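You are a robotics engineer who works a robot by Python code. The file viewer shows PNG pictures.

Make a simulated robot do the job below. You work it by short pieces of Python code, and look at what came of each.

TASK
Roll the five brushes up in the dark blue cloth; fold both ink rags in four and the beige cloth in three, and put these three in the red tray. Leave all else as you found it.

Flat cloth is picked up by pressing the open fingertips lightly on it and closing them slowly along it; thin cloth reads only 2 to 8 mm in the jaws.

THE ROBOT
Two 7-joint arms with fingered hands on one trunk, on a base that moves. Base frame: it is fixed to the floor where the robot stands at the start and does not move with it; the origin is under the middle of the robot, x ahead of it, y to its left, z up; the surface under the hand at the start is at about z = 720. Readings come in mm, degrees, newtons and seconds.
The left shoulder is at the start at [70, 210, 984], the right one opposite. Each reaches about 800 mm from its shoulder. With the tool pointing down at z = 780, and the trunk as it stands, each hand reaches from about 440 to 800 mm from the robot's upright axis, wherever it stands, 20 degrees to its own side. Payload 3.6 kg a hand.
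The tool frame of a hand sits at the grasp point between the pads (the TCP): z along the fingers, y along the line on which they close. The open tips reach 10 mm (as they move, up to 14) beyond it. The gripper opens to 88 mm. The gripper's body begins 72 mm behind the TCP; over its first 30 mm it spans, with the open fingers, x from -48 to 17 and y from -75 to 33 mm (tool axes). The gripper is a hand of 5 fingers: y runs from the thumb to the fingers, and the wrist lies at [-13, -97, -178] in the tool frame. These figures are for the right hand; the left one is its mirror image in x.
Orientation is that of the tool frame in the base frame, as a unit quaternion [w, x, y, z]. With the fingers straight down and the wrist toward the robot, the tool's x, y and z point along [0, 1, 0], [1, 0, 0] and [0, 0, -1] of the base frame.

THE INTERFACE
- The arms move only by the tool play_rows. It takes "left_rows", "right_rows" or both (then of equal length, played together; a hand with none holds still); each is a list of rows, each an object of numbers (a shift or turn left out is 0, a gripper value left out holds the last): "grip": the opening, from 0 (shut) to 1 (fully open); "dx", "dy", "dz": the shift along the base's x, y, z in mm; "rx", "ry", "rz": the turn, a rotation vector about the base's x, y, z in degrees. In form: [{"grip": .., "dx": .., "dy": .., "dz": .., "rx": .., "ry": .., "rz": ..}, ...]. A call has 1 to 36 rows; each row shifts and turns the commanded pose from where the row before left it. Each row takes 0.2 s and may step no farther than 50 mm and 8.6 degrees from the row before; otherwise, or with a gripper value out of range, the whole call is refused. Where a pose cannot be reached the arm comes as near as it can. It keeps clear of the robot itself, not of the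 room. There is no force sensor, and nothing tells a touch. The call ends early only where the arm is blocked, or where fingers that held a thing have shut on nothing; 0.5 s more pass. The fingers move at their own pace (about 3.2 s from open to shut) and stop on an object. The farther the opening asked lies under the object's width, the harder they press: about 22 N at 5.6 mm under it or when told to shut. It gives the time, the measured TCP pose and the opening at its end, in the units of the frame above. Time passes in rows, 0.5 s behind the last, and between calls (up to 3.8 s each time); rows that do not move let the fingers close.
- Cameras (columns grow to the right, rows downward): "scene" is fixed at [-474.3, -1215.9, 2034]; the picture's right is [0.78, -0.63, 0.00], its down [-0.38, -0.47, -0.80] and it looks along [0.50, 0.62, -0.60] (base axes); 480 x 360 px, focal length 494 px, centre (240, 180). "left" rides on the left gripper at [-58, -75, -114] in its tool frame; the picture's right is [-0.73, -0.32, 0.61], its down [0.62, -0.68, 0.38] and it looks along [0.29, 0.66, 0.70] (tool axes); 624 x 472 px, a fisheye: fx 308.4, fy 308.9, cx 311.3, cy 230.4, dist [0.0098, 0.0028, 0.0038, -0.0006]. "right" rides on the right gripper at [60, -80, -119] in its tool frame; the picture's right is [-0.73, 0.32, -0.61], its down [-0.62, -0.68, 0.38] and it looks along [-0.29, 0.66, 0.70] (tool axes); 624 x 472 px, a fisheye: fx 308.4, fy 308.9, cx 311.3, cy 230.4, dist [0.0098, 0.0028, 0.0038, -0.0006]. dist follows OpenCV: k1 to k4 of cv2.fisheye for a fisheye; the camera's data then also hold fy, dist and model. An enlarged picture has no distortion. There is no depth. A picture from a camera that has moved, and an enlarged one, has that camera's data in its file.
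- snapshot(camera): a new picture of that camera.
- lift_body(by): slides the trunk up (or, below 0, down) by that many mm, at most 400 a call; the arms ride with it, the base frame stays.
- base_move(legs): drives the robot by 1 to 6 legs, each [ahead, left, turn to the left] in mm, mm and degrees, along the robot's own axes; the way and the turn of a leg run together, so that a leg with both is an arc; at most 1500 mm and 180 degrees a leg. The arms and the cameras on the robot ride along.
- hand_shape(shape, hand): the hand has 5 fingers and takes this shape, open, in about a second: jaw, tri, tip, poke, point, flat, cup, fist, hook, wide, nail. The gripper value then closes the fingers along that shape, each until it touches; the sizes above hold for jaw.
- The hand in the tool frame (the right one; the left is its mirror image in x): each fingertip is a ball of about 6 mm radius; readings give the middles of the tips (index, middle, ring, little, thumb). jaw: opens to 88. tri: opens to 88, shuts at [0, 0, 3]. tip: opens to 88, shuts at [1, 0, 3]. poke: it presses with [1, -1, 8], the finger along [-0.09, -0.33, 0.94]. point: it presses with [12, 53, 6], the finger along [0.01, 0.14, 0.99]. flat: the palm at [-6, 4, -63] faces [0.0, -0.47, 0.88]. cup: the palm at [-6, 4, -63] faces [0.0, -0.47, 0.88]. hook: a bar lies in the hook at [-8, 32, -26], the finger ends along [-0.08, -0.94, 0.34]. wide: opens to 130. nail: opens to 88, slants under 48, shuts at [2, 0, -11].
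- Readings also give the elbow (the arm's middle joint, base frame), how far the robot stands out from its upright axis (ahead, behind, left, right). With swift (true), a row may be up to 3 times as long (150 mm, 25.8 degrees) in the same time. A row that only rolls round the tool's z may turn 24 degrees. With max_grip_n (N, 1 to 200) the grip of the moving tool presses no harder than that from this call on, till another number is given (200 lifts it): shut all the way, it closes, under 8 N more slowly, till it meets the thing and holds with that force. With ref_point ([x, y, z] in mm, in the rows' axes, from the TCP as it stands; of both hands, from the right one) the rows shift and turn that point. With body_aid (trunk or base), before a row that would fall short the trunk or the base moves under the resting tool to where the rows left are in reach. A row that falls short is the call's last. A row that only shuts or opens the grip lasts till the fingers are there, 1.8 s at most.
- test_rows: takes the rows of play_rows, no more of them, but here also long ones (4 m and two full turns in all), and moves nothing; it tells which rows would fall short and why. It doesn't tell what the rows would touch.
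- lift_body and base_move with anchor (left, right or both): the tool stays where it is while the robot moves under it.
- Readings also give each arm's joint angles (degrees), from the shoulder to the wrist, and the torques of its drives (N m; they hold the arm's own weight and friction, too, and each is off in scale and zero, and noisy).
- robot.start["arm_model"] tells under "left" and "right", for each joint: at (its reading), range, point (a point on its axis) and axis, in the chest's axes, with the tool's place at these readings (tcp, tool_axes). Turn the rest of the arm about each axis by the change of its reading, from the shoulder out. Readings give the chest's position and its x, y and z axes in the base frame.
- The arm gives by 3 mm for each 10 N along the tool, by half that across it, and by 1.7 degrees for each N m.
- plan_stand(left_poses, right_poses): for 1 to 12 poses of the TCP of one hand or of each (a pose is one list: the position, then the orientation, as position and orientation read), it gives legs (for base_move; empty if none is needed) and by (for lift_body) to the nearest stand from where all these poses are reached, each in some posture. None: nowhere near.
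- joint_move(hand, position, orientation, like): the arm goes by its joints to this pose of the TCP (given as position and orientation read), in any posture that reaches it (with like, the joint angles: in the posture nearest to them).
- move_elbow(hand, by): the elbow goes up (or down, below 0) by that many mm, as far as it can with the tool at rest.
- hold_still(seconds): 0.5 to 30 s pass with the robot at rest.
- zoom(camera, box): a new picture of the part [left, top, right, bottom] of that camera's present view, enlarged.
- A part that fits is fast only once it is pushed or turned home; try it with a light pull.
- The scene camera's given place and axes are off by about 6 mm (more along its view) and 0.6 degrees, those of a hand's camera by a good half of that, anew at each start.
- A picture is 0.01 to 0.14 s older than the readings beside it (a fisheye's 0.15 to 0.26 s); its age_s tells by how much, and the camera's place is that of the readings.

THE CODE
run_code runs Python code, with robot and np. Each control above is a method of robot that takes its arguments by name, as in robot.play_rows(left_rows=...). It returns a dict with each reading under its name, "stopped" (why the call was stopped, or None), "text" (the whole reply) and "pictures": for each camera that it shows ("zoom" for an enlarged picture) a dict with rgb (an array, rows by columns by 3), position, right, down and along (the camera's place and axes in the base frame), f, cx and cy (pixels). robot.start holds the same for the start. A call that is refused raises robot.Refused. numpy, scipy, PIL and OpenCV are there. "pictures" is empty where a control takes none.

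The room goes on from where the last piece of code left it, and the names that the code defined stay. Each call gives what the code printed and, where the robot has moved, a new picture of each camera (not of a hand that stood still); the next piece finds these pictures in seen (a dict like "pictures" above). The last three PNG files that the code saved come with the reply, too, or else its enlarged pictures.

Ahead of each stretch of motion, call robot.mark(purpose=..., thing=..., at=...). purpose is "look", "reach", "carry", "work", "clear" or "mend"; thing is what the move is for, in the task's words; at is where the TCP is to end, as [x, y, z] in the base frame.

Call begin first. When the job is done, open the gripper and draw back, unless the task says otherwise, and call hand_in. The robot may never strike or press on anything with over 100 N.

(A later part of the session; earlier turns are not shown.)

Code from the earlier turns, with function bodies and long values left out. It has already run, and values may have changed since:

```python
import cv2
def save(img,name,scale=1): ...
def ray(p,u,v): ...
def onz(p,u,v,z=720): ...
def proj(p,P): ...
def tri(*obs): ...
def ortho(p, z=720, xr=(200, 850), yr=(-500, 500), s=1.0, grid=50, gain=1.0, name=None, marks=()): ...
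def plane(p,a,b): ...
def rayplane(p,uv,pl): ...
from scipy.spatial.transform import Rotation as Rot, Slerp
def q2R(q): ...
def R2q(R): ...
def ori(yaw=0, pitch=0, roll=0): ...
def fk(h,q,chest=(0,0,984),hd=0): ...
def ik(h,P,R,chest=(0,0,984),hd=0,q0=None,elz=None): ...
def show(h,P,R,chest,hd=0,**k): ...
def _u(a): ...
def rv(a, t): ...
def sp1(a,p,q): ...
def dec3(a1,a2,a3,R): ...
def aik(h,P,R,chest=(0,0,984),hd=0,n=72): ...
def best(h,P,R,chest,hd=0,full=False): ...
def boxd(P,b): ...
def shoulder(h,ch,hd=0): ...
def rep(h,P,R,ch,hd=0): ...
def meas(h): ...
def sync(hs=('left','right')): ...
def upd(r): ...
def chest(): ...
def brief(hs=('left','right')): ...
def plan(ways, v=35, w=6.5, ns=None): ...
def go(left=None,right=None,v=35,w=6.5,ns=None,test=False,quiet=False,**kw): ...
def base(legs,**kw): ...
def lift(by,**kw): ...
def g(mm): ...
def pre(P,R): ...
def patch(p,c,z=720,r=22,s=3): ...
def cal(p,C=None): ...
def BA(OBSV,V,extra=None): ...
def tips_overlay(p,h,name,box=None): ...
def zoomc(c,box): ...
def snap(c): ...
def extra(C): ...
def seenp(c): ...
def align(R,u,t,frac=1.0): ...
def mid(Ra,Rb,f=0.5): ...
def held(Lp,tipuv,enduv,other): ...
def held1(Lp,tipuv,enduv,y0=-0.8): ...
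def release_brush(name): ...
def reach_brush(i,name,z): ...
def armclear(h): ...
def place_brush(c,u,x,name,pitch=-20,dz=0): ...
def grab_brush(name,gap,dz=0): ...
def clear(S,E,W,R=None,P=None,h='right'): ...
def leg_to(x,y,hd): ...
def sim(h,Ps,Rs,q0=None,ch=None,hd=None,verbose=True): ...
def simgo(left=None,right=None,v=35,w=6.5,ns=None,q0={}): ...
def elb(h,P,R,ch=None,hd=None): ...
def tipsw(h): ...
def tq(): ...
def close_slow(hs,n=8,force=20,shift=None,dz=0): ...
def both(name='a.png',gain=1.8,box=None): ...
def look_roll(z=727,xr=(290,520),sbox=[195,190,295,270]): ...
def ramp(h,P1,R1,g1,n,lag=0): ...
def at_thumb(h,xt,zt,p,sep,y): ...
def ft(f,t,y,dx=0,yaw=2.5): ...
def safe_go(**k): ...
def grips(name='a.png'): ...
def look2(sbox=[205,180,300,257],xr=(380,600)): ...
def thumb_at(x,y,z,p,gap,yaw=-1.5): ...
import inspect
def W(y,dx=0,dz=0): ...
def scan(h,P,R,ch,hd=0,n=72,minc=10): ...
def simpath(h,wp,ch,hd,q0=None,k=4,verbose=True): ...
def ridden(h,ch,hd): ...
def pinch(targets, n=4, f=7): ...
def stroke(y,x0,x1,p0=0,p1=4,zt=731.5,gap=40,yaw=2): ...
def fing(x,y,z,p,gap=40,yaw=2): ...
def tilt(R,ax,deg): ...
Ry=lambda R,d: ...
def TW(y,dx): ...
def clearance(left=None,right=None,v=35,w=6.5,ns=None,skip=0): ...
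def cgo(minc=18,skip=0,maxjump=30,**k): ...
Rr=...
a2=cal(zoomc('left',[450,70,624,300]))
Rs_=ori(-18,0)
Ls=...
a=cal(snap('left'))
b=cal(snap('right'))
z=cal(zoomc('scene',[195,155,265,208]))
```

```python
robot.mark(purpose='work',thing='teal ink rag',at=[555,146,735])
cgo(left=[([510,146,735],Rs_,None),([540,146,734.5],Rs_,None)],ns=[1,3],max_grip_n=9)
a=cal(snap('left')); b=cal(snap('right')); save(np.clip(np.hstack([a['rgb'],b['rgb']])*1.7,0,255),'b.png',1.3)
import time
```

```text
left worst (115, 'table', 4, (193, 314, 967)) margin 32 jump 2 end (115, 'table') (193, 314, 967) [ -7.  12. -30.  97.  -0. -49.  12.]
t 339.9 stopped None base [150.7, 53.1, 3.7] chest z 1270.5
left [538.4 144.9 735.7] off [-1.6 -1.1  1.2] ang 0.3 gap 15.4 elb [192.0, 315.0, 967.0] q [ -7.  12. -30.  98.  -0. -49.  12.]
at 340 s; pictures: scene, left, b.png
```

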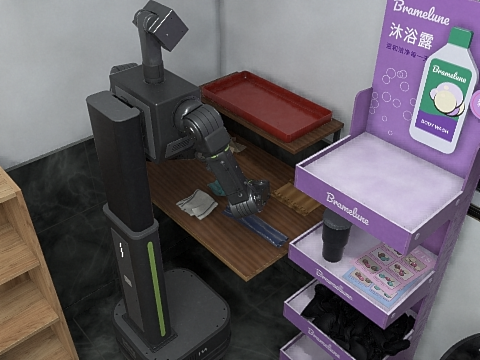

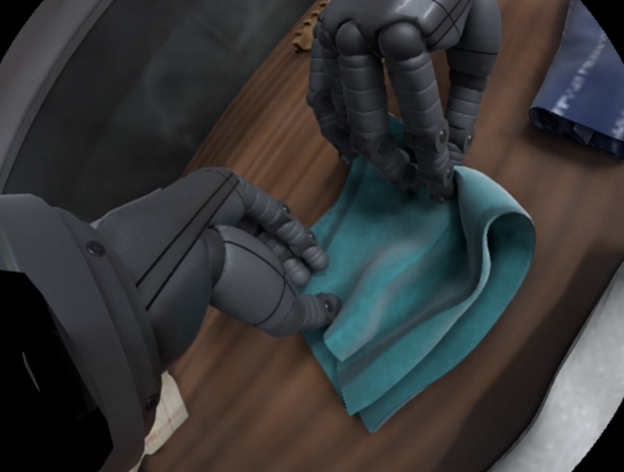

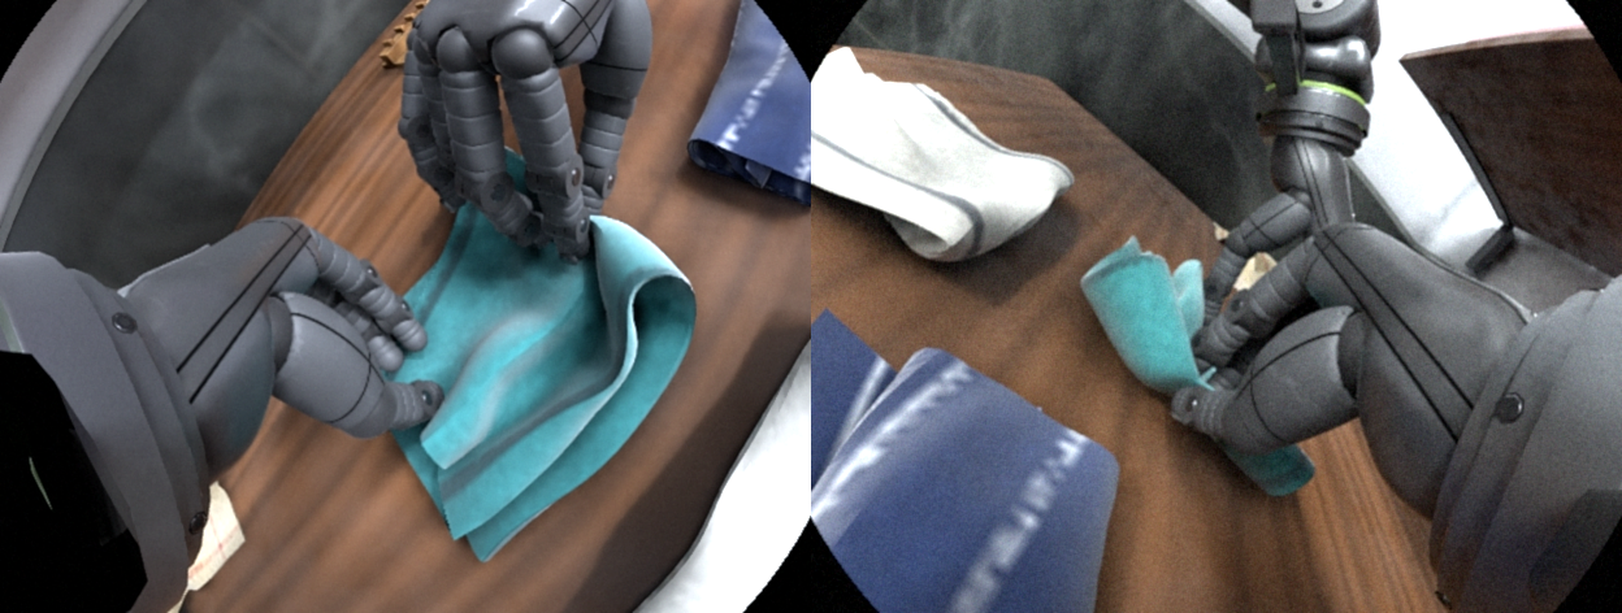

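```python
def simq(h,wp,ch,hd,q0):
    Ps=[];Rs=[]
    for (a_,ra),(b_,rb) in zip(wp[:-1],wp[1:]):
        n=max(2,int(np.linalg.norm(np.array(a_,float)-np.array(b_,float))/30),int(np.degrees((ra*rb.inv()).magnitude())/8))
        for f in np.linspace(0,1,n+1)[:-1]: Ps.append(np.array(a_)*(1-f)+np.array(b_)*f); Rs.append(mid(ra,rb,f))
    Ps.append(np.array(wp[-1][0],float)); Rs.append(wp[-1][1])
    q=np.array(q0,float); S=shoulder(h,ch,hd); out=[]
    for i in range(len(Ps)):
        Q,E,Wr,mg=aik(h,Ps[i],Rs[i],ch,hd,n=120)
        if len(Q)==0: return 'unreach %d %s'%(i,Ps[i].round(0))
        cost=((Q-q)**2).sum(1)+2*np.maximum(0,10-mg)**2; j=np.argmin(cost); jump=np.abs(Q[j]-q).max(); q=Q[j]
        c=clear(S,E[j],Wr,Rs[i],Ps[i],h); out.append((c[0],c[1],tuple(int(t) for t in Ps[i]),tuple(int(t) for t in E[j]),round(mg[j]),round(jump)))
    w_=min(out,key=lambda o:o[0]); m=min(out,key=lambda o:o[4])
    return f'c{w_[:4]} m{m[4]}@{m[2]} j{max(o[5] for o in out[1:])}'
def towel_wp(y,yaw):
    return [([510,y,770],ori(yaw,0)),([510,y,725],ori(yaw,0)),([485,y,900],ori(yaw,20)),([490,y,1190],ori(yaw,55)),([520,y,1175],ori(yaw,55)),([365,y,1020],ori(yaw,45)),([520,y,865],ori(yaw,25)),([365,y,735],ori(yaw,0))]
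qL=[-7,12,-25,98,0,-49,12]; qR=[15,0,-50,75,-20,-60,57]
for bx,by,hd in ((150,53,4),(60,60,15),(60,90,15),(60,60,25),(45,80,20),(90,70,22)):
    ch=(bx,by,1270); print('--',ch,hd)
    print('L',simq('left',towel_wp(408,3),ch,hd,qL)); print('R',simq('right',towel_wp(238,3),ch,hd,qR))
```

```text
-- (150, 53, 1270) 4
L unreach 11 [ 487.  408. 1029.]
R unreach 15 [ 489.  238. 1158.]
-- (60, 60, 1270) 15
L c(-22, 'lwall', (490, 408, 1190), (73, 462, 1021)) m1@(409, 408, 1064) j11
R c(106, 'table', (510, 238, 725), (276, -20, 996)) m3@(489, 238, 1157) j11
-- (60, 90, 1270) 15
L unreach 22 [ 431.  408. 1086.]
R c(106, 'table', (510, 238, 725), (270, -21, 984)) m3@(485, 238, 900) j10
-- (60, 60, 1270) 25
L c(-3, 'lwall', (490, 408, 1190), (77, 442, 1012)) m6@(409, 408, 1064) j12
R c(106, 'table', (510, 238, 725), (287, -32, 979)) m3@(490, 238, 865) j10
-- (45, 80, 1270) 20
L c(-21, 'lwall', (490, 408, 1190), (83, 460, 1010)) m3@(387, 408, 1042) j12
R c(106, 'table', (510, 238, 725), (273, -23, 984)) m3@(490, 238, 865) j10
-- (90, 70, 1270) 22
L unreach 23 [ 409.  408. 1064.]
R c(106, 'table', (510, 238, 725), (290, -35, 974)) m3@(490, 238, 865) j9
at 340 s; pictures: none, as the robot has not moved
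```

```python
def opt(h,P,R,ch,hd,minc=25):
    Q,E,Wr,mg=aik(h,P,R,ch,hd,n=48)
    if len(Q)==0: return None
    C=Rot.from_euler('z',hd,degrees=True).as_matrix(); El=(E-np.array(ch))@C; sg=1 if h=='left' else -1; S=shoulder(h,ch,hd); o=[]
    for k in range(len(Q)):
        if not ((sg*El[k,1]>190) or El[k,0]>230) or E[k,2]>ch[2]-60 or Q[k,1]>100: continue
        c=clear(S,E[k],Wr,R,P,h)[0]
        if c>=minc: o.append((round(mg[k]),c,int(E[k,2])))
    return max(o) if o else None
keys=[(510,725),(490,900),(495,1190),(365,1020),(520,865),(365,735)]
for bx,by,hd in ((45,70,15),(45,60,22)):
  for cz in (1270,1330,1400):
    print('--',bx,by,hd,cz)
    for h,y in (('left',408),('right',238)):
        s_=h[0]+': '
        for x,zz in keys:
            ps=(0,) if zz<740 else (0,20,40,60)
            s_+=f' ({x},{zz})'+','.join(f'{p}:{(lambda o: o[0] if o else "x")(opt(h,[x,y,zz],ori(5,p),(bx,by,cz),hd))}' for p in ps)
        print(s_)
```

```text
-- 45 70 15 1270
l:  (510,725)0:41 (490,900)0:5,20:32,40:36,60:47 (495,1190)0:x,20:x,40:x,60:6 (365,1020)0:x,20:x,40:x,60:10 (520,865)0:12,20:40,40:48,60:46 (365,735)0:38
r:  (510,725)0:20 (490,900)0:1,20:x,40:6,60:x (495,1190)0:x,20:x,40:x,60:x (365,1020)0:x,20:x,40:x,60:x (520,865)0:10,20:3,40:6,60:x (365,735)0:6
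-- 45 70 15 1330
l:  (510,725)0:42 (490,900)0:17,20:42,40:48,60:48 (495,1190)0:x,20:x,40:8,60:11 (365,1020)0:x,20:4,40:10,60:22 (520,865)0:24,20:46,40:47,60:42 (365,735)0:47
r:  (510,725)0:11 (490,900)0:11,20:3,40:6,60:x (495,1190)0:x,20:x,40:x,60:x (365,1020)0:x,20:x,40:x,60:x (520,865)0:17,20:10,40:x,60:x (365,735)0:11
-- 45 70 15 1400
l:  (510,725)0:x (490,900)0:31,20:44,40:48,60:37 (495,1190)0:x,20:x,40:14,60:20 (365,1020)0:8,20:16,40:23,60:33 (520,865)0:39,20:46,40:47,60:x (365,735)0:48
r:  (510,725)0:x (490,900)0:16,20:7,40:x,60:x (495,1190)0:x,20:x,40:x,60:x (365,1020)0:x,20:x,40:x,60:x (520,865)0:21,20:15,40:5,60:x (365,735)0:x
-- 45 60 22 1270
l:  (510,725)0:42 (490,900)0:6,20:34,40:41,60:50 (495,1190)0:x,20:x,40:3,60:12 (365,1020)0:x,20:2,40:4,60:14 (520,865)0:15,20:40,40:45,60:47 (365,735)0:39
r:  (510,725)0:20 (490,900)0:x,20:x,40:7,60:3 (495,1190)0:x,20:x,40:x,60:x (365,1020)0:x,20:x,40:x,60:x (520,865)0:8,20:6,40:11,60:5 (365,735)0:5
-- 45 60 22 1330
l:  (510,725)0:33 (490,900)0:18,20:45,40:50,60:47 (495,1190)0:x,20:x,40:15,60:17 (365,1020)0:x,20:9,40:13,60:25 (520,865)0:27,20:46,40:47,60:40 (365,735)0:49
r:  (510,725)0:20 (490,900)0:9,20:3,40:6,60:x (495,1190)0:x,20:x,40:x,60:x (365,1020)0:x,20:x,40:x,60:x (520,865)0:16,20:13,40:11,60:x (365,735)0:10
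-- 45 60 22 1400
l:  (510,725)0:x (490,900)0:33,20:45,40:48,60:35 (495,1190)0:x,20:1,40:20,60:25 (365,1020)0:6,20:20,40:27,60:40 (520,865)0:39,20:44,40:45,60:x (365,735)0:48
r:  (510,725)0:x (490,900)0:16,20:12,40:1,60:x (495,1190)0:x,20:x,40:x,60:2 (365,1020)0:x,20:x,40:x,60:x (520,865)0:20,20:15,40:2,60:x (365,735)0:x
at 340 s; pictures: none, as the robot has not moved
```

```python
def lay(C,psi,u,v): 
    c,s_=np.cos(np.radians(psi)),np.sin(np.radians(psi)); return np.array([C[0]+u*c-v*s_,C[1]+u*s_+v*c])
keys=[(70,725),(60,900),(60,1190),(-78,1020),(78,865),(-78,735)]
for (bx,by,hd,psi,C) in ((55,90,20,25,(415,335)),(50,140,12,18,(420,330)),(50,170,5,12,(425,325)),(60,60,25,32,(410,335))):
  for cz in (1300,1350):
    print('--',bx,by,hd,psi,cz)
    for h,v in (('left',85),('right',-85)):
        s_=h[0]+': '
        for u,zz in keys:
            ps=(0,) if zz<740 else (20,40,60,75)
            P=list(lay(C,psi,u,v))+[zz]
            s_+=f' ({u},{zz})'+','.join(f'{p}:{(lambda o: o[0] if o else "x")(opt(h,P,ori(psi,p),(bx,by,cz),hd))}' for p in ps)
        print(s_)
```

```text
-- 55 90 20 25 1300
l:  (70,725)0:39 (60,900)20:28,40:34,60:41,75:30 (60,1190)20:x,40:x,60:x,75:4 (-78,1020)20:x,40:x,60:9,75:21 (78,865)20:36,40:44,60:40,75:26 (-78,735)0:38
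r:  (70,725)0:26 (60,900)20:23,40:31,60:29,75:18 (60,1190)20:x,40:x,60:17,75:23 (-78,1020)20:x,40:13,60:23,75:32 (78,865)20:25,40:30,60:26,75:x (-78,735)0:26
-- 55 90 20 25 1350
l:  (70,725)0:38 (60,900)20:38,40:45,60:39,75:23 (60,1190)20:x,40:x,60:3,75:11 (-78,1020)20:x,40:6,60:20,75:26 (78,865)20:41,40:46,60:35,75:13 (-78,735)0:42
r:  (70,725)0:11 (60,900)20:26,40:30,60:25,75:x (60,1190)20:x,40:1,60:22,75:29 (-78,1020)20:13,40:21,60:33,75:27 (78,865)20:29,40:29,60:x,75:x (-78,735)0:29
-- 50 140 12 18 1300
l:  (70,725)0:31 (60,900)20:25,40:31,60:37,75:30 (60,1190)20:x,40:x,60:x,75:1 (-78,1020)20:x,40:x,60:8,75:18 (78,865)20:34,40:33,60:36,75:25 (-78,735)0:38
r:  (70,725)0:28 (60,900)20:22,40:31,60:29,75:20 (60,1190)20:x,40:x,60:14,75:20 (-78,1020)20:1,40:11,60:22,75:31 (78,865)20:26,40:31,60:27,75:x (-78,735)0:27
-- 50 140 12 18 1350
l:  (70,725)0:33 (60,900)20:34,40:38,60:35,75:23 (60,1190)20:x,40:x,60:x,75:8 (-78,1020)20:x,40:5,60:17,75:22 (78,865)20:32,40:33,60:34,75:14 (-78,735)0:37
r:  (70,725)0:17 (60,900)20:26,40:31,60:26,75:x (60,1190)20:x,40:x,60:19,75:26 (-78,1020)20:13,40:20,60:32,75:28 (78,865)20:29,40:30,60:14,75:x (-78,735)0:30
-- 50 170 5 12 1300
l:  (70,725)0:27 (60,900)20:22,40:26,60:26,75:31 (60,1190)20:x,40:x,60:x,75:x (-78,1020)20:x,40:x,60:7,75:12 (78,865)20:25,40:28,60:27,75:26 (-78,735)0:28
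r:  (70,725)0:26 (60,900)20:21,40:29,60:28,75:16 (60,1190)20:x,40:x,60:14,75:20 (-78,1020)20:1,40:12,60:23,75:30 (78,865)20:25,40:31,60:26,75:x (-78,735)0:26
-- 50 170 5 12 1350
l:  (70,725)0:27 (60,900)20:25,40:27,60:26,75:22 (60,1190)20:x,40:x,60:x,75:6 (-78,1020)20:x,40:4,60:11,75:18 (78,865)20:27,40:29,60:30,75:14 (-78,735)0:28
r:  (70,725)0:17 (60,900)20:26,40:31,60:25,75:x (60,1190)20:x,40:x,60:19,75:26 (-78,1020)20:12,40:20,60:33,75:27 (78,865)20:28,40:29,60:x,75:x (-78,735)0:30
-- 60 60 25 32 1300
l:  (70,725)0:38 (60,900)20:30,40:36,60:40,75:29 (60,1190)20:x,40:x,60:x,75:6 (-78,1020)20:x,40:x,60:10,75:22 (78,865)20:35,40:44,60:39,75:25 (-78,735)0:36
r:  (70,725)0:25 (60,900)20:23,40:31,60:29,75:20 (60,1190)20:x,40:x,60:18,75:24 (-78,1020)20:x,40:12,60:23,75:32 (78,865)20:28,40:33,60:28,75:x (-78,735)0:27
-- 60 60 25 32 1350
l:  (70,725)0:45 (60,900)20:37,40:44,60:38,75:22 (60,1190)20:x,40:0,60:5,75:13 (-78,1020)20:x,40:7,60:21,75:28 (78,865)20:41,40:45,60:34,75:12 (-78,735)0:41
r:  (70,725)0:x (60,900)20:28,40:33,60:27,75:x (60,1190)20:x,40:4,60:23,75:30 (-78,1020)20:15,40:20,60:32,75:30 (78,865)20:30,40:31,60:5,75:x (-78,735)0:32
at 340 s; pictures: none, as the robot has not moved
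```

```python
L=[([540,150,765],Rs_,g(22)),([570,250,790],ori(-5,2),g(34)),([599,333,765],ori(8,0),g(40))]
Rr=[([515,68,747],None,g(24)),([512,58,775],ori(90,24),g(32)),([490,50,820],ori(85,10),g(40))]
robot.mark(purpose='reach',thing='beige cloth',at=[599,333,728])
cgo(left=L,right=Rr,ns=[4,4,4],max_grip_n=200)
a=cal(snap('left')); b=cal(snap('right')); save(np.clip(np.hstack([a['rgb'],b['rgb']])*1.7,0,255),'b.png',1.3)
z=cal(zoomc('scene',[175,150,265,218])); save(np.clip(z['rgb']*1.7,0,255),'c.png',2)
```

```text
left worst (64, 'shelf', 11, (207, 372, 981)) margin 25 jump 4 end (67, 'shelf') (214, 373, 981) [ -3.  21. -13.  95.   6. -53.  23.]
right worst (47, 'shelf', 12, (316, -308, 1018)) margin 33 jump 12 end (47, 'shelf') (316, -308, 1018) [ 12.  36. -52. 108.  60. -48. -41.]
t 343.0 stopped None base [150.7, 53.1, 3.7] chest z 1269.9
left [598.  332.3 765.7] off [-1.  -0.7  0.7] ang 0.2 gap 39.3 elb [210.0, 363.0, 978.0] q [ -4.  20. -10.  96.   6. -54.  20.]
right [488.3  49.3 820.8] off [-1.7 -0.7  0.8] ang 0.2 gap 37.7 elb [334.0, -321.0, 1030.0] q [ 16.  39. -58. 110.  59. -43. -36.]
at 343 s; pictures: scene, right, left, b.png, c.png
```

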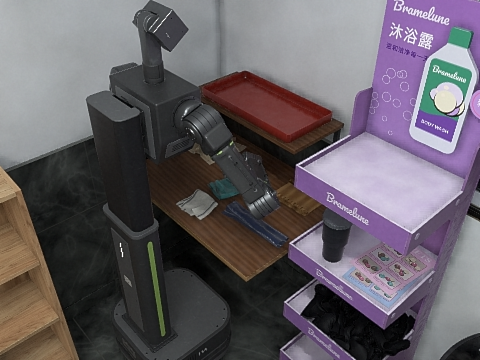

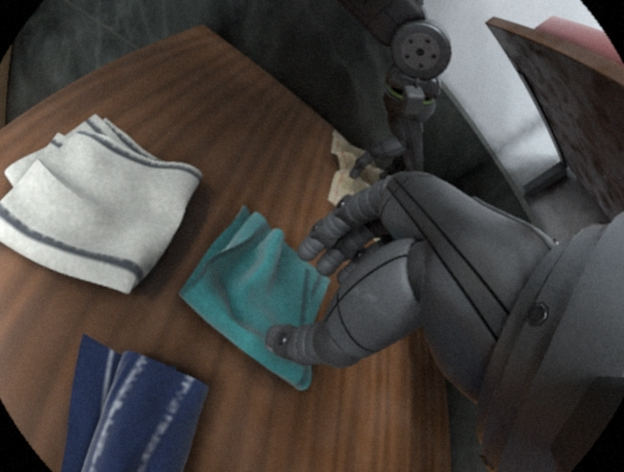

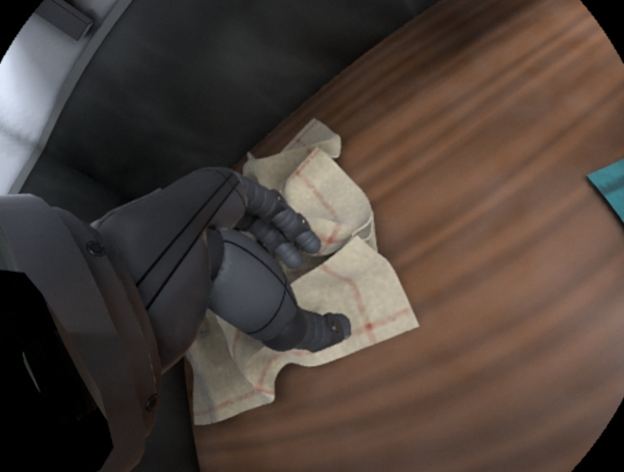

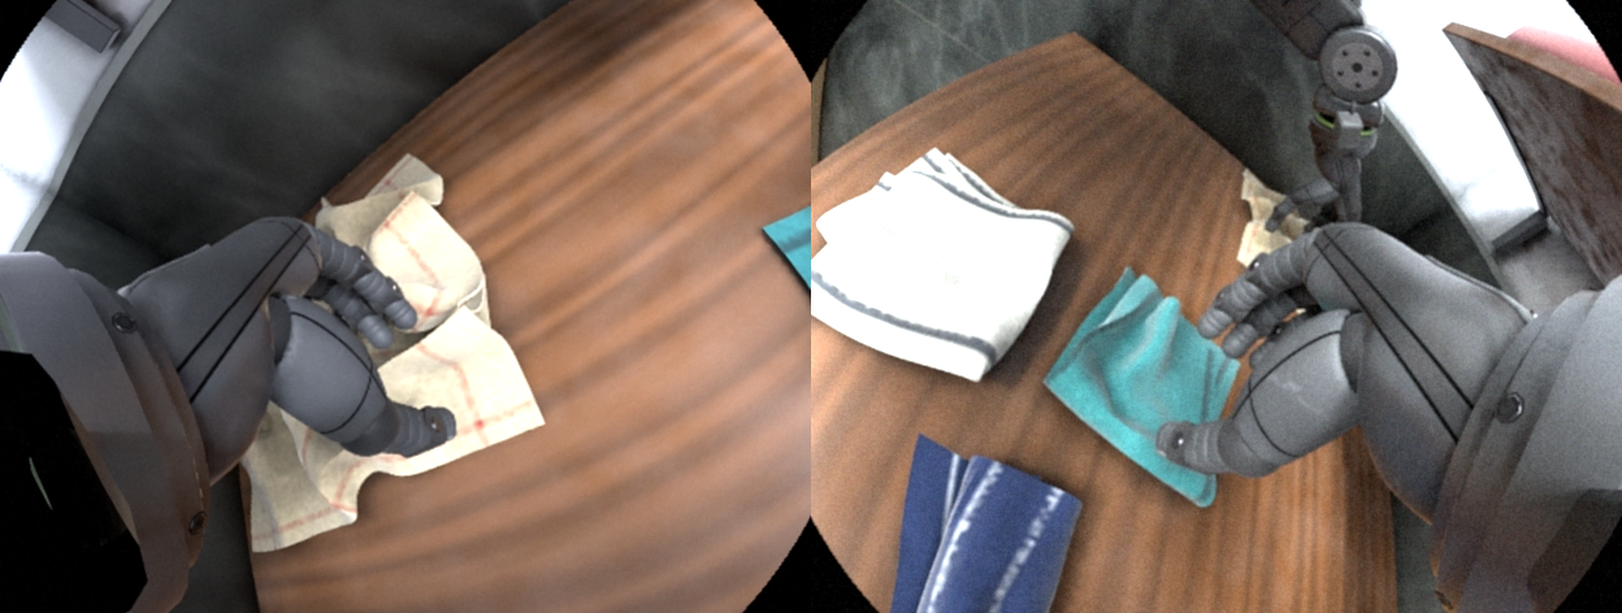

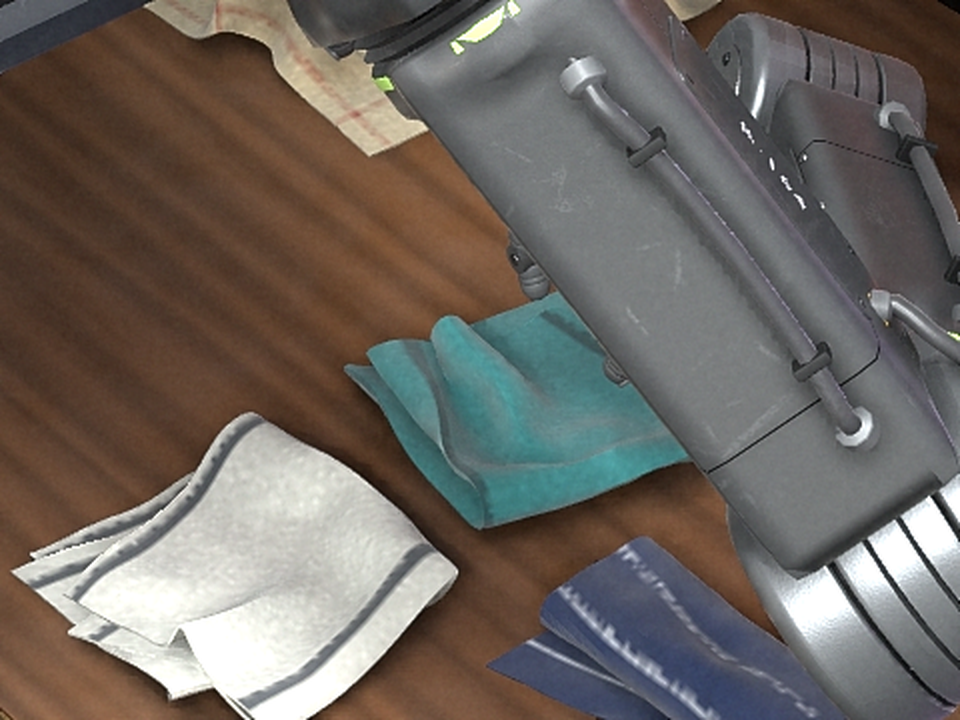

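```python
def fake(b,h,P,R):
    P0,R0_=meas(h); q=dict(b); D=R*R0_.inv()
    q['position']=np.array(P)+D.apply(np.array(b['position'])-P0)
    for k in('right','down','along'): q[k]=D.apply(b[k])
    return q
f1=fake(b,'right',[337.4,209.7,864.5],ori(90,0)); f2=fake(b,'right',[334.9,197.6,790],ori(90,0))
print([onz(f1,u,v,0).round(0) for u,v in [(46,165),(0,197)]],[onz(f2,u,v,0).round(0) for u,v in [(47,160),(8,188)]])
L=[([599,333,728.5],ori(8,0),None),([585,300,728.5],ori(8,0),None),([540,250,728.5],ori(8,0),None),([536,252,765],ori(8,0),None),([560,405,765],ori(12,0.5),g(42))]
clearance(left=L,ns=[3,3,4,2,5])
```

```text
[array([-275.,  497.,    0.]), array([-302.,  304.,    0.])] [array([-248.,  471.,    0.]), array([-264.,  316.,    0.])]
left worst (56, 'lwall', 17, (172, 384, 987)) margin 25 jump 7 end (56, 'lwall') (172, 384, 987) [-12.  23.  -0.  98.  13. -50.  15.]
at 343 s; pictures: none, as the robot has not moved
```

```python
robot.mark(purpose='work',thing='beige cloth',at=[535,252,728.5])
L=[([599,333,728.5],ori(8,0),None),([580,297,728.5],ori(10,0),None),([535,252,728.5],ori(14,0),None),([533,254,762],ori(14,0),None)]
Rr=[([488,55,822],ori(68,8),None),([485,65,822],ori(50,6),None),([480,75,815],ori(30,4),None),([480,78,812],ori(26,4),None)]
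cgo(left=L,right=Rr,ns=[3,3,4,2])
a=cal(snap('left')); b=cal(snap('right')); save(np.clip(np.hstack([a['rgb'],b['rgb']])*1.6,0,255),'b.png',1.3)
z=cal(zoomc('scene',[175,120,265,188])); save(np.clip(z['rgb']*1.7,0,255),'c.png',2)
save(np.hstack([ortho(p,z=722,xr=(440,820),yr=(170,540),s=2,gain=1.6,grid=50) for p in (a,z)]),'a.png')
```

```text
left worst (67, 'shelf', 0, (212, 363, 978)) margin 24 jump 5 end (114, 'shelf') (150, 295, 969) [-16.   7. -13. 107. -14. -57.  30.]
right worst (47, 'shelf', 0, (334, -318, 1030)) margin 22 jump 9 end (138, 'shelf') (177, -184, 969) [-15.   9. -40. 116. -17. -59.  20.]
t 346.1 stopped None base [150.7, 53.1, 3.7] chest z 1270.3
left [531.4 253.5 762.7] off [-1.6 -0.5  0.7] ang 0.3 gap 40.0 elb [155.0, 323.0, 971.9] q [-15.  13. -18. 108. -14. -59.  37.]
right [478.7  77.3 813. ] off [-1.3 -0.7  1. ] ang 0.3 gap 37.7 elb [193.0, -201.0, 969.0] q [-13.  12. -44. 116. -17. -61.  26.]
at 346 s; pictures: scene, right, left, b.png, c.png, a.png
```

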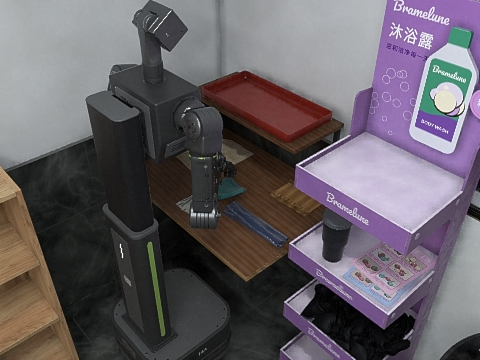

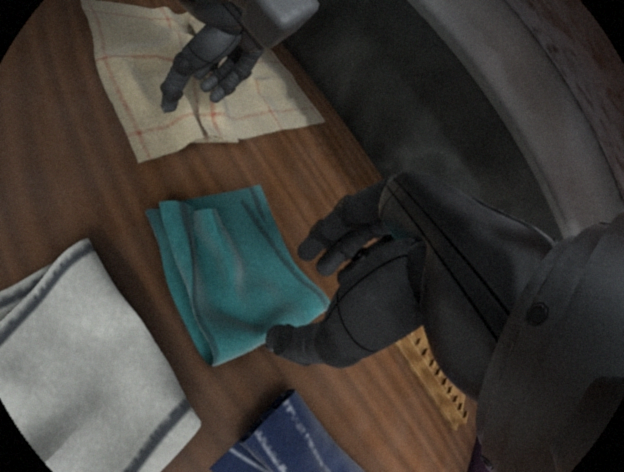

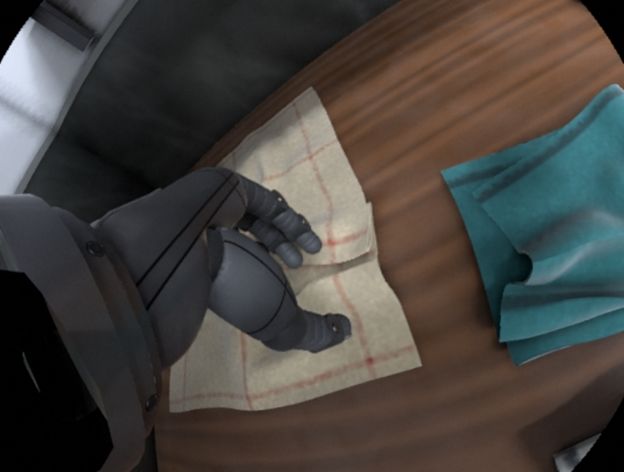

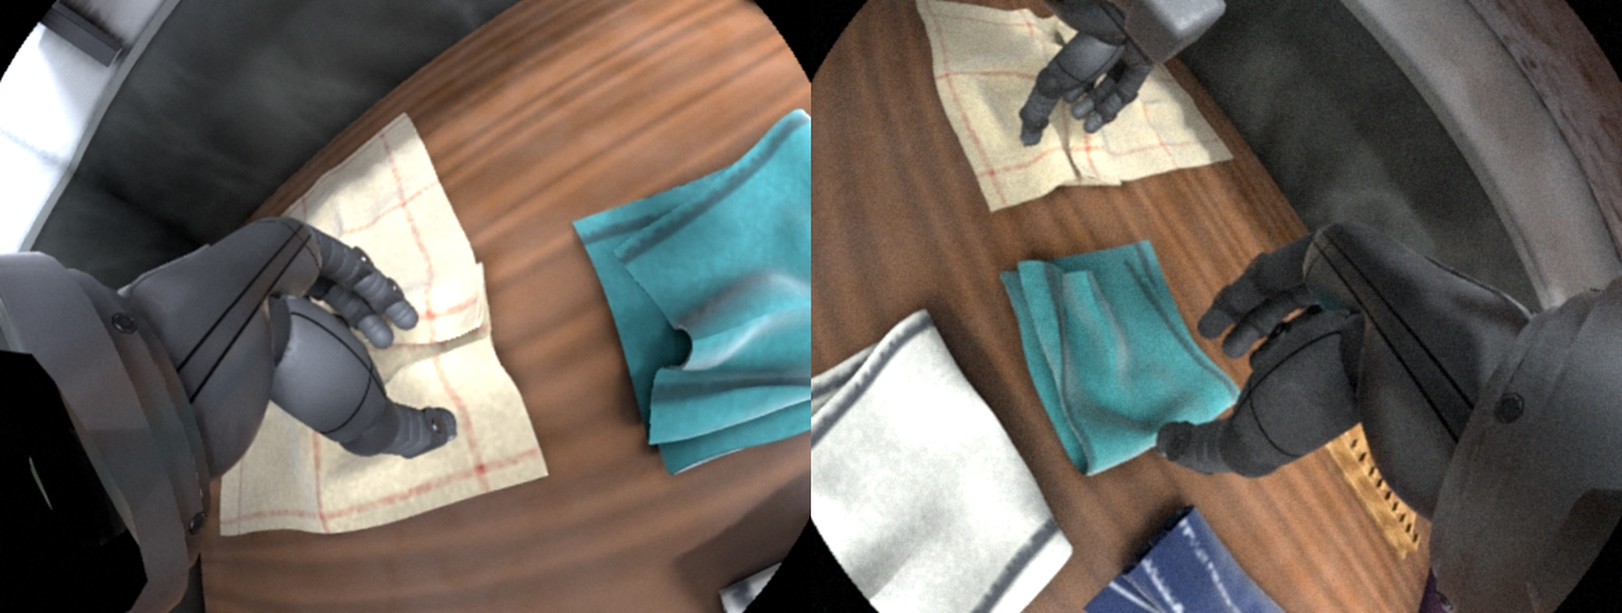

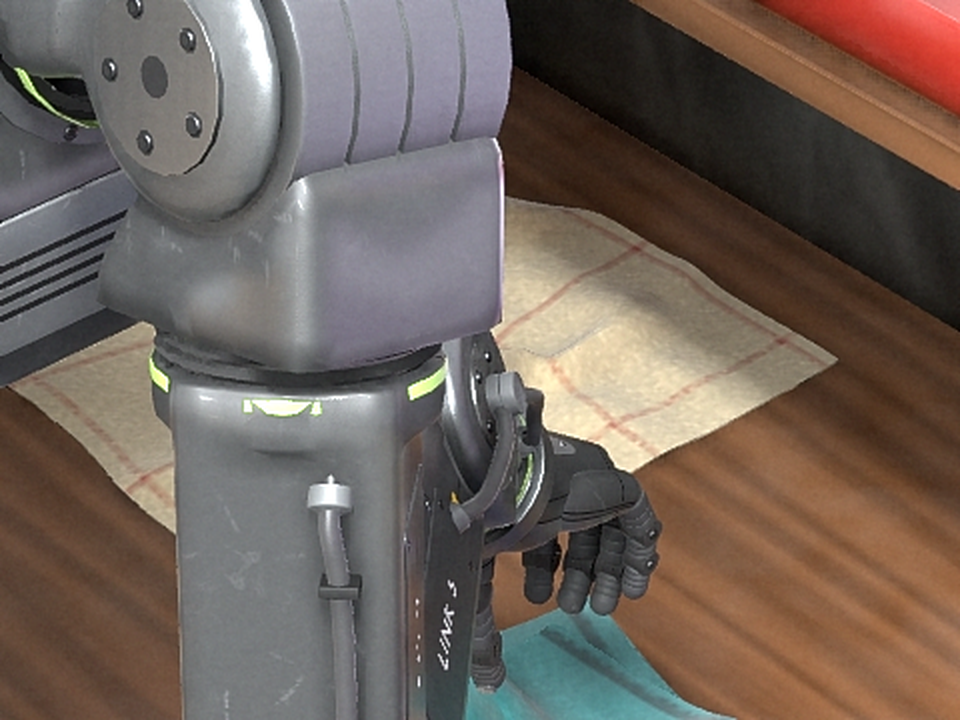

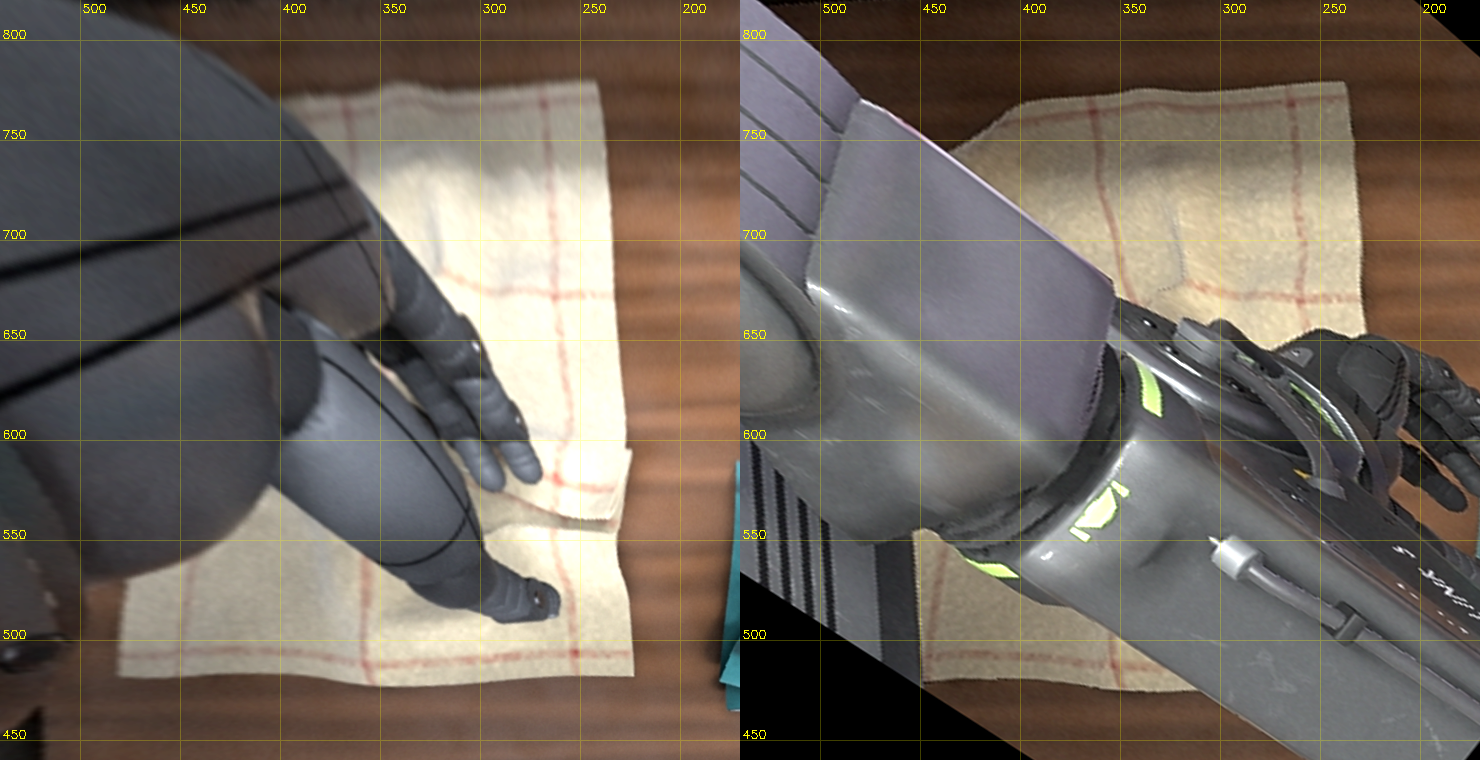

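```python
a2=cal(zoomc('left',[250,150,450,390])); save(np.clip(a2['rgb']*1.7,0,255),'a.png',1.5)
b2=cal(zoomc('right',[70,0,340,180])); save(np.clip(b2['rgb']*2.1,0,255),'b.png',1.7)
ortho(b,z=722,xr=(440,820),yr=(170,540),s=2.2,gain=1.9,grid=50,name='c.png')
```

```text
at 346 s; pictures: a.png, b.png, c.png
```

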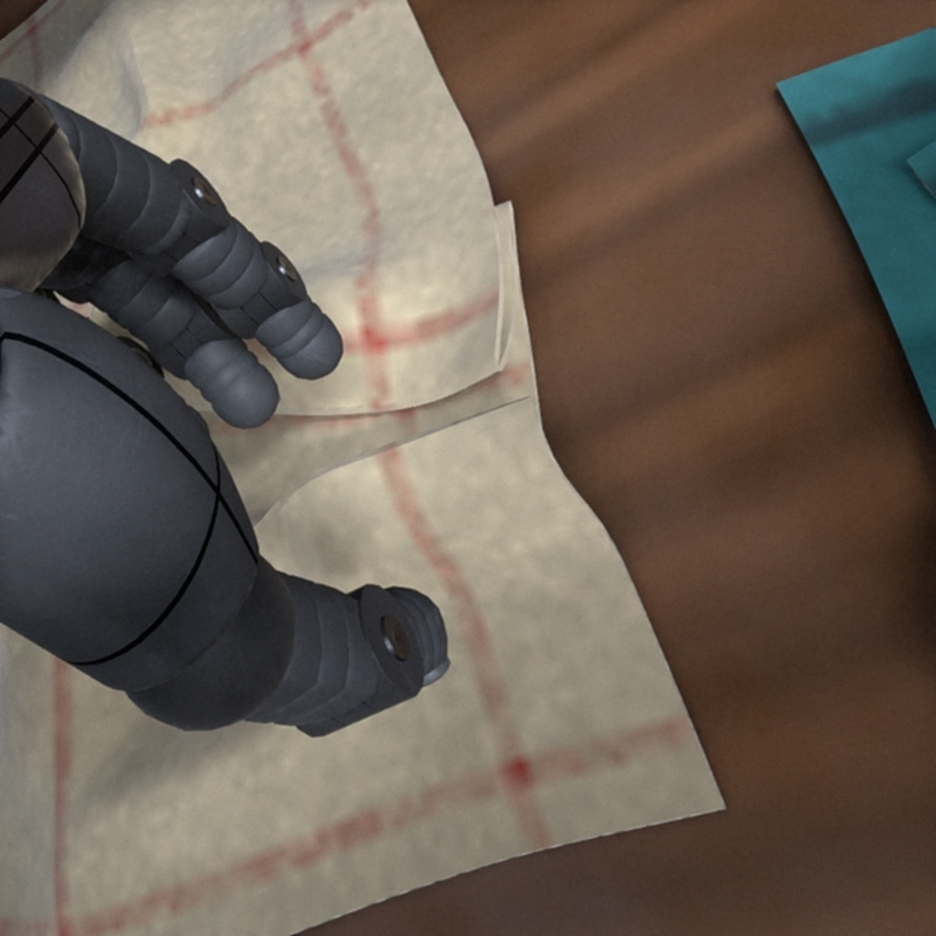

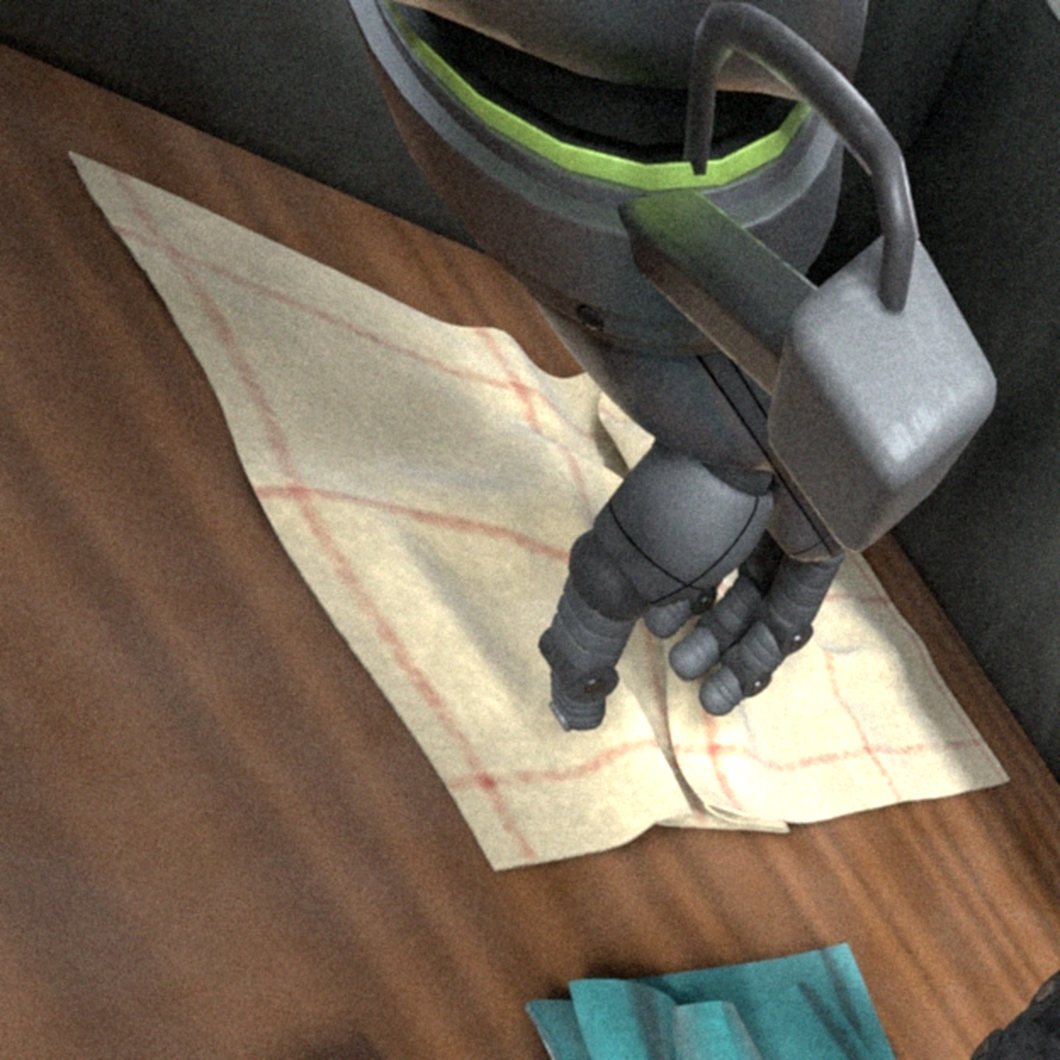

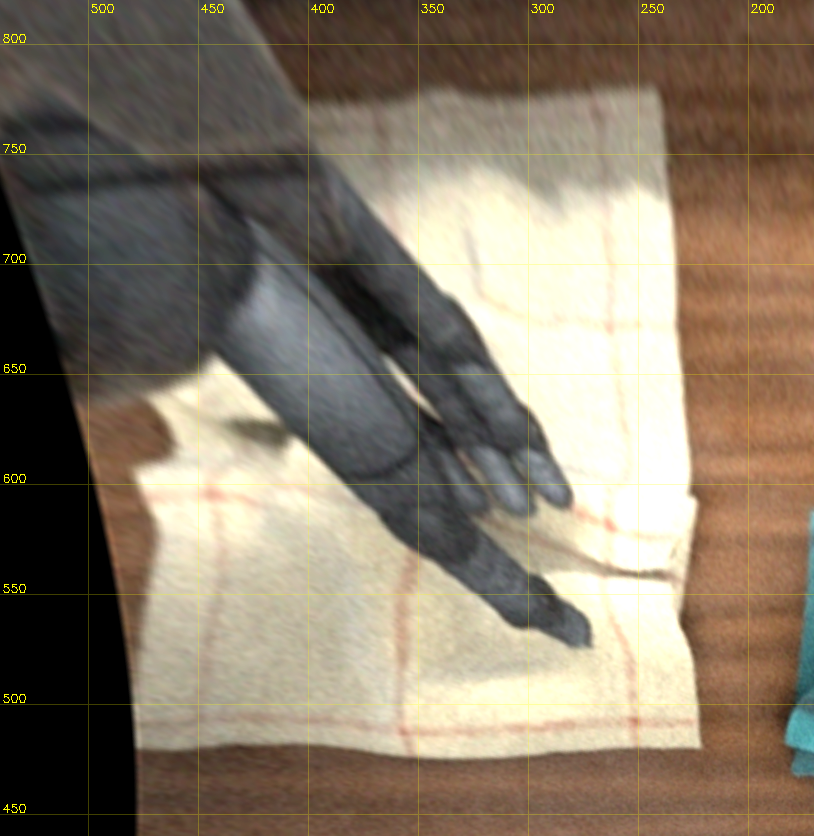

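```python
from scipy.linalg import solve_banded
def strip_sim(path,S=379,Lg=14,N=76,mu=0.6,steps=12):
    # quasi-static heavy strip, top end carried along path [(u,z)], floor with friction; implicit bending + projected length
    ds=S/N; B=Lg**3; P=np.array(path,float)
    X=np.stack([np.full(N+1,P[0,0]),P[0,1]-S+ds*np.arange(N+1)],1); X[:,0]+=np.linspace(1,0,N+1)**8*3
    D2=np.zeros((N-1,N+1))
    for i in range(N-1): D2[i,i:i+3]=[1,-2,1]
    D1=np.zeros((N,N+1))
    for i in range(N): D1[i,i:i+2]=[-1,1]
    ks=4000.; c=ds*0.35; A=B/ds**3*D2.T@D2+ks*D1.T@D1+c*np.eye(N+1); out=[]
    for a_,b_ in zip(P[:-1],P[1:]):
        n=int(np.linalg.norm(b_-a_)/2)+1
        for k in range(1,n+1):
            H=a_+(b_-a_)*k/n
            for it in range(steps):
                X0=X.copy()
                for inner in range(3):
                    T=D1@X; T=T/np.linalg.norm(T,axis=1)[:,None]; l=np.linalg.norm(D1@X,axis=1)
                    # Newton step
                    K=np.zeros((2*N+2,2*N+2)); Kb=B/ds**3*D2.T@D2+c*np.eye(N+1); K[::2,::2]=Kb; K[1::2,1::2]=Kb
                    gr=(B/ds**3*D2.T@D2@X+c*(X-X0)+D1.T@(ks*(l-ds)[:,None]*T)); gr[:,1]+=ds
                    J=np.zeros((N,2*N+2)); J[:,::2]=D1*T[:,:1]; J[:,1::2]=D1*T[:,1:]
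                    Jn=np.zeros((N,2*N+2)); Jn[:,::2]=-D1*T[:,1:]; Jn[:,1::2]=D1*T[:,:1]
                    K+=ks*J.T@J+Jn.T@(np.maximum(ks*(l-ds)/l,0)[:,None]*Jn)
                    con=X[:,1]<0; kc=60.; gr[con,1]+=kc*X[con,1]; idx=np.where(con)[0]; K[2*idx+1,2*idx+1]+=kc
                    kf=mu*kc*np.maximum(-X[idx,1],0)/np.maximum(np.abs(X[idx,0]-X0[idx,0]),0.01); gr[idx,0]+=kf*(X[idx,0]-X0[idx,0]); K[2*idx,2*idx]+=kf
                    gr[-1]+=1e5*(X[-1]-H); K[-2,-2]+=1e5; K[-1,-1]+=1e5
                    d=-np.linalg.solve(K,gr.ravel()).reshape(-1,2); d*=min(1,1.5/np.abs(d).max()); X=X+d
        out.append(X.copy())
    return out
def report(X):
    du=np.sign(np.diff(X[:,0])); low=X[:-1,1]<40; t=[i for i in range(1,len(du)) if du[i]!=du[i-1] and low[i]]
    return 'edge %.0f folds %s'%(X[0,0],[(round(X[i,0]),i*5) for i in t])
t0=time.time()
path=[(80,385),(-64,250),(64,112),(-40,10)]
o=strip_sim(path,steps=2); print([report(x) for x in o],time.time()-t0)
im=np.full((440,400,3),255,np.uint8)
for x,col in zip(o,[(255,0,0),(0,160,0),(0,0,255)]): cv2.polylines(im,[np.stack([x[:,0]+200,420-x[:,1]],1).astype(np.int32)],False,col,1)
save(im,'a.png',2)
```

```text
['edge 83 folds [(-30, 120)]', 'edge 83 folds [(-72, 160)]', 'edge 83 folds [(-72, 160), (47, 285)]'] 0.8018527030944824
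at 346 s; pictures: a.png
```

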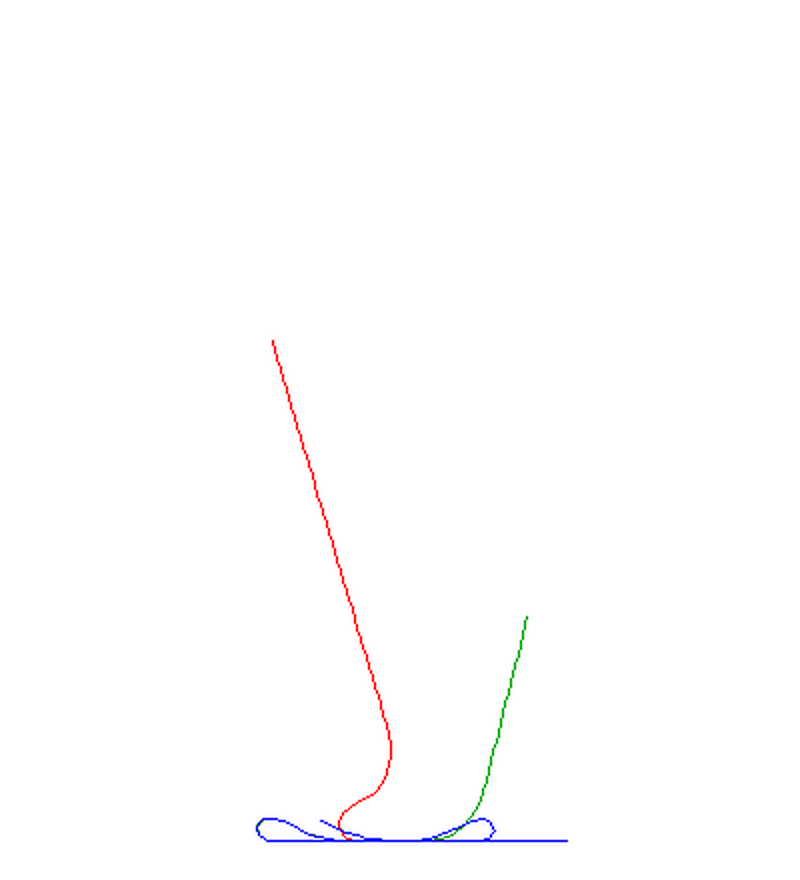

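```python
src=inspect.getsource(strip_sim).replace('c=ds*0.35','c=ds*0.04'); exec(src)
ims=[]
for Lg in (11,16):
  for path in ([(80,385),(-64,250),(64,112),(-40,10)],[(75,385),(-70,262),(72,125),(-40,10)],[(75,385),(-78,270),(80,135),(-40,10)]):
    o=strip_sim(path,Lg=Lg,steps=4); print(Lg,path,report(o[-1]))
    im=np.full((300,260,3),255,np.uint8)
    for x,col in zip(o,[(255,0,0),(0,160,0),(0,0,255)]): cv2.polylines(im,[np.stack([x[:,0]+130,290-x[:,1]],1).astype(np.int32)],False,col,1)
    ims.append(im)
save(np.vstack([np.hstack(ims[:3]),np.hstack(ims[3:])]),'a.png',1.5)
```

```text
11 [(80, 385), (-64, 250), (64, 112), (-40, 10)] edge 81 folds [(-73, 155), (55, 285)]
11 [(75, 385), (-70, 262), (72, 125), (-40, 10)] edge 76 folds [(-69, 145), (60, 275)]
11 [(75, 385), (-78, 270), (80, 135), (-40, 10)] edge 75 folds [(-65, 140), (64, 270)]
16 [(80, 385), (-64, 250), (64, 112), (-40, 10)] edge 82 folds [(-65, 150), (53, 280)]
16 [(75, 385), (-70, 262), (72, 125), (-40, 10)] edge 76 folds [(-61, 140), (60, 270)]
16 [(75, 385), (-78, 270), (80, 135), (-40, 10)] edge 76 folds [(-56, 135), (65, 265)]
at 346 s; pictures: a.png
```

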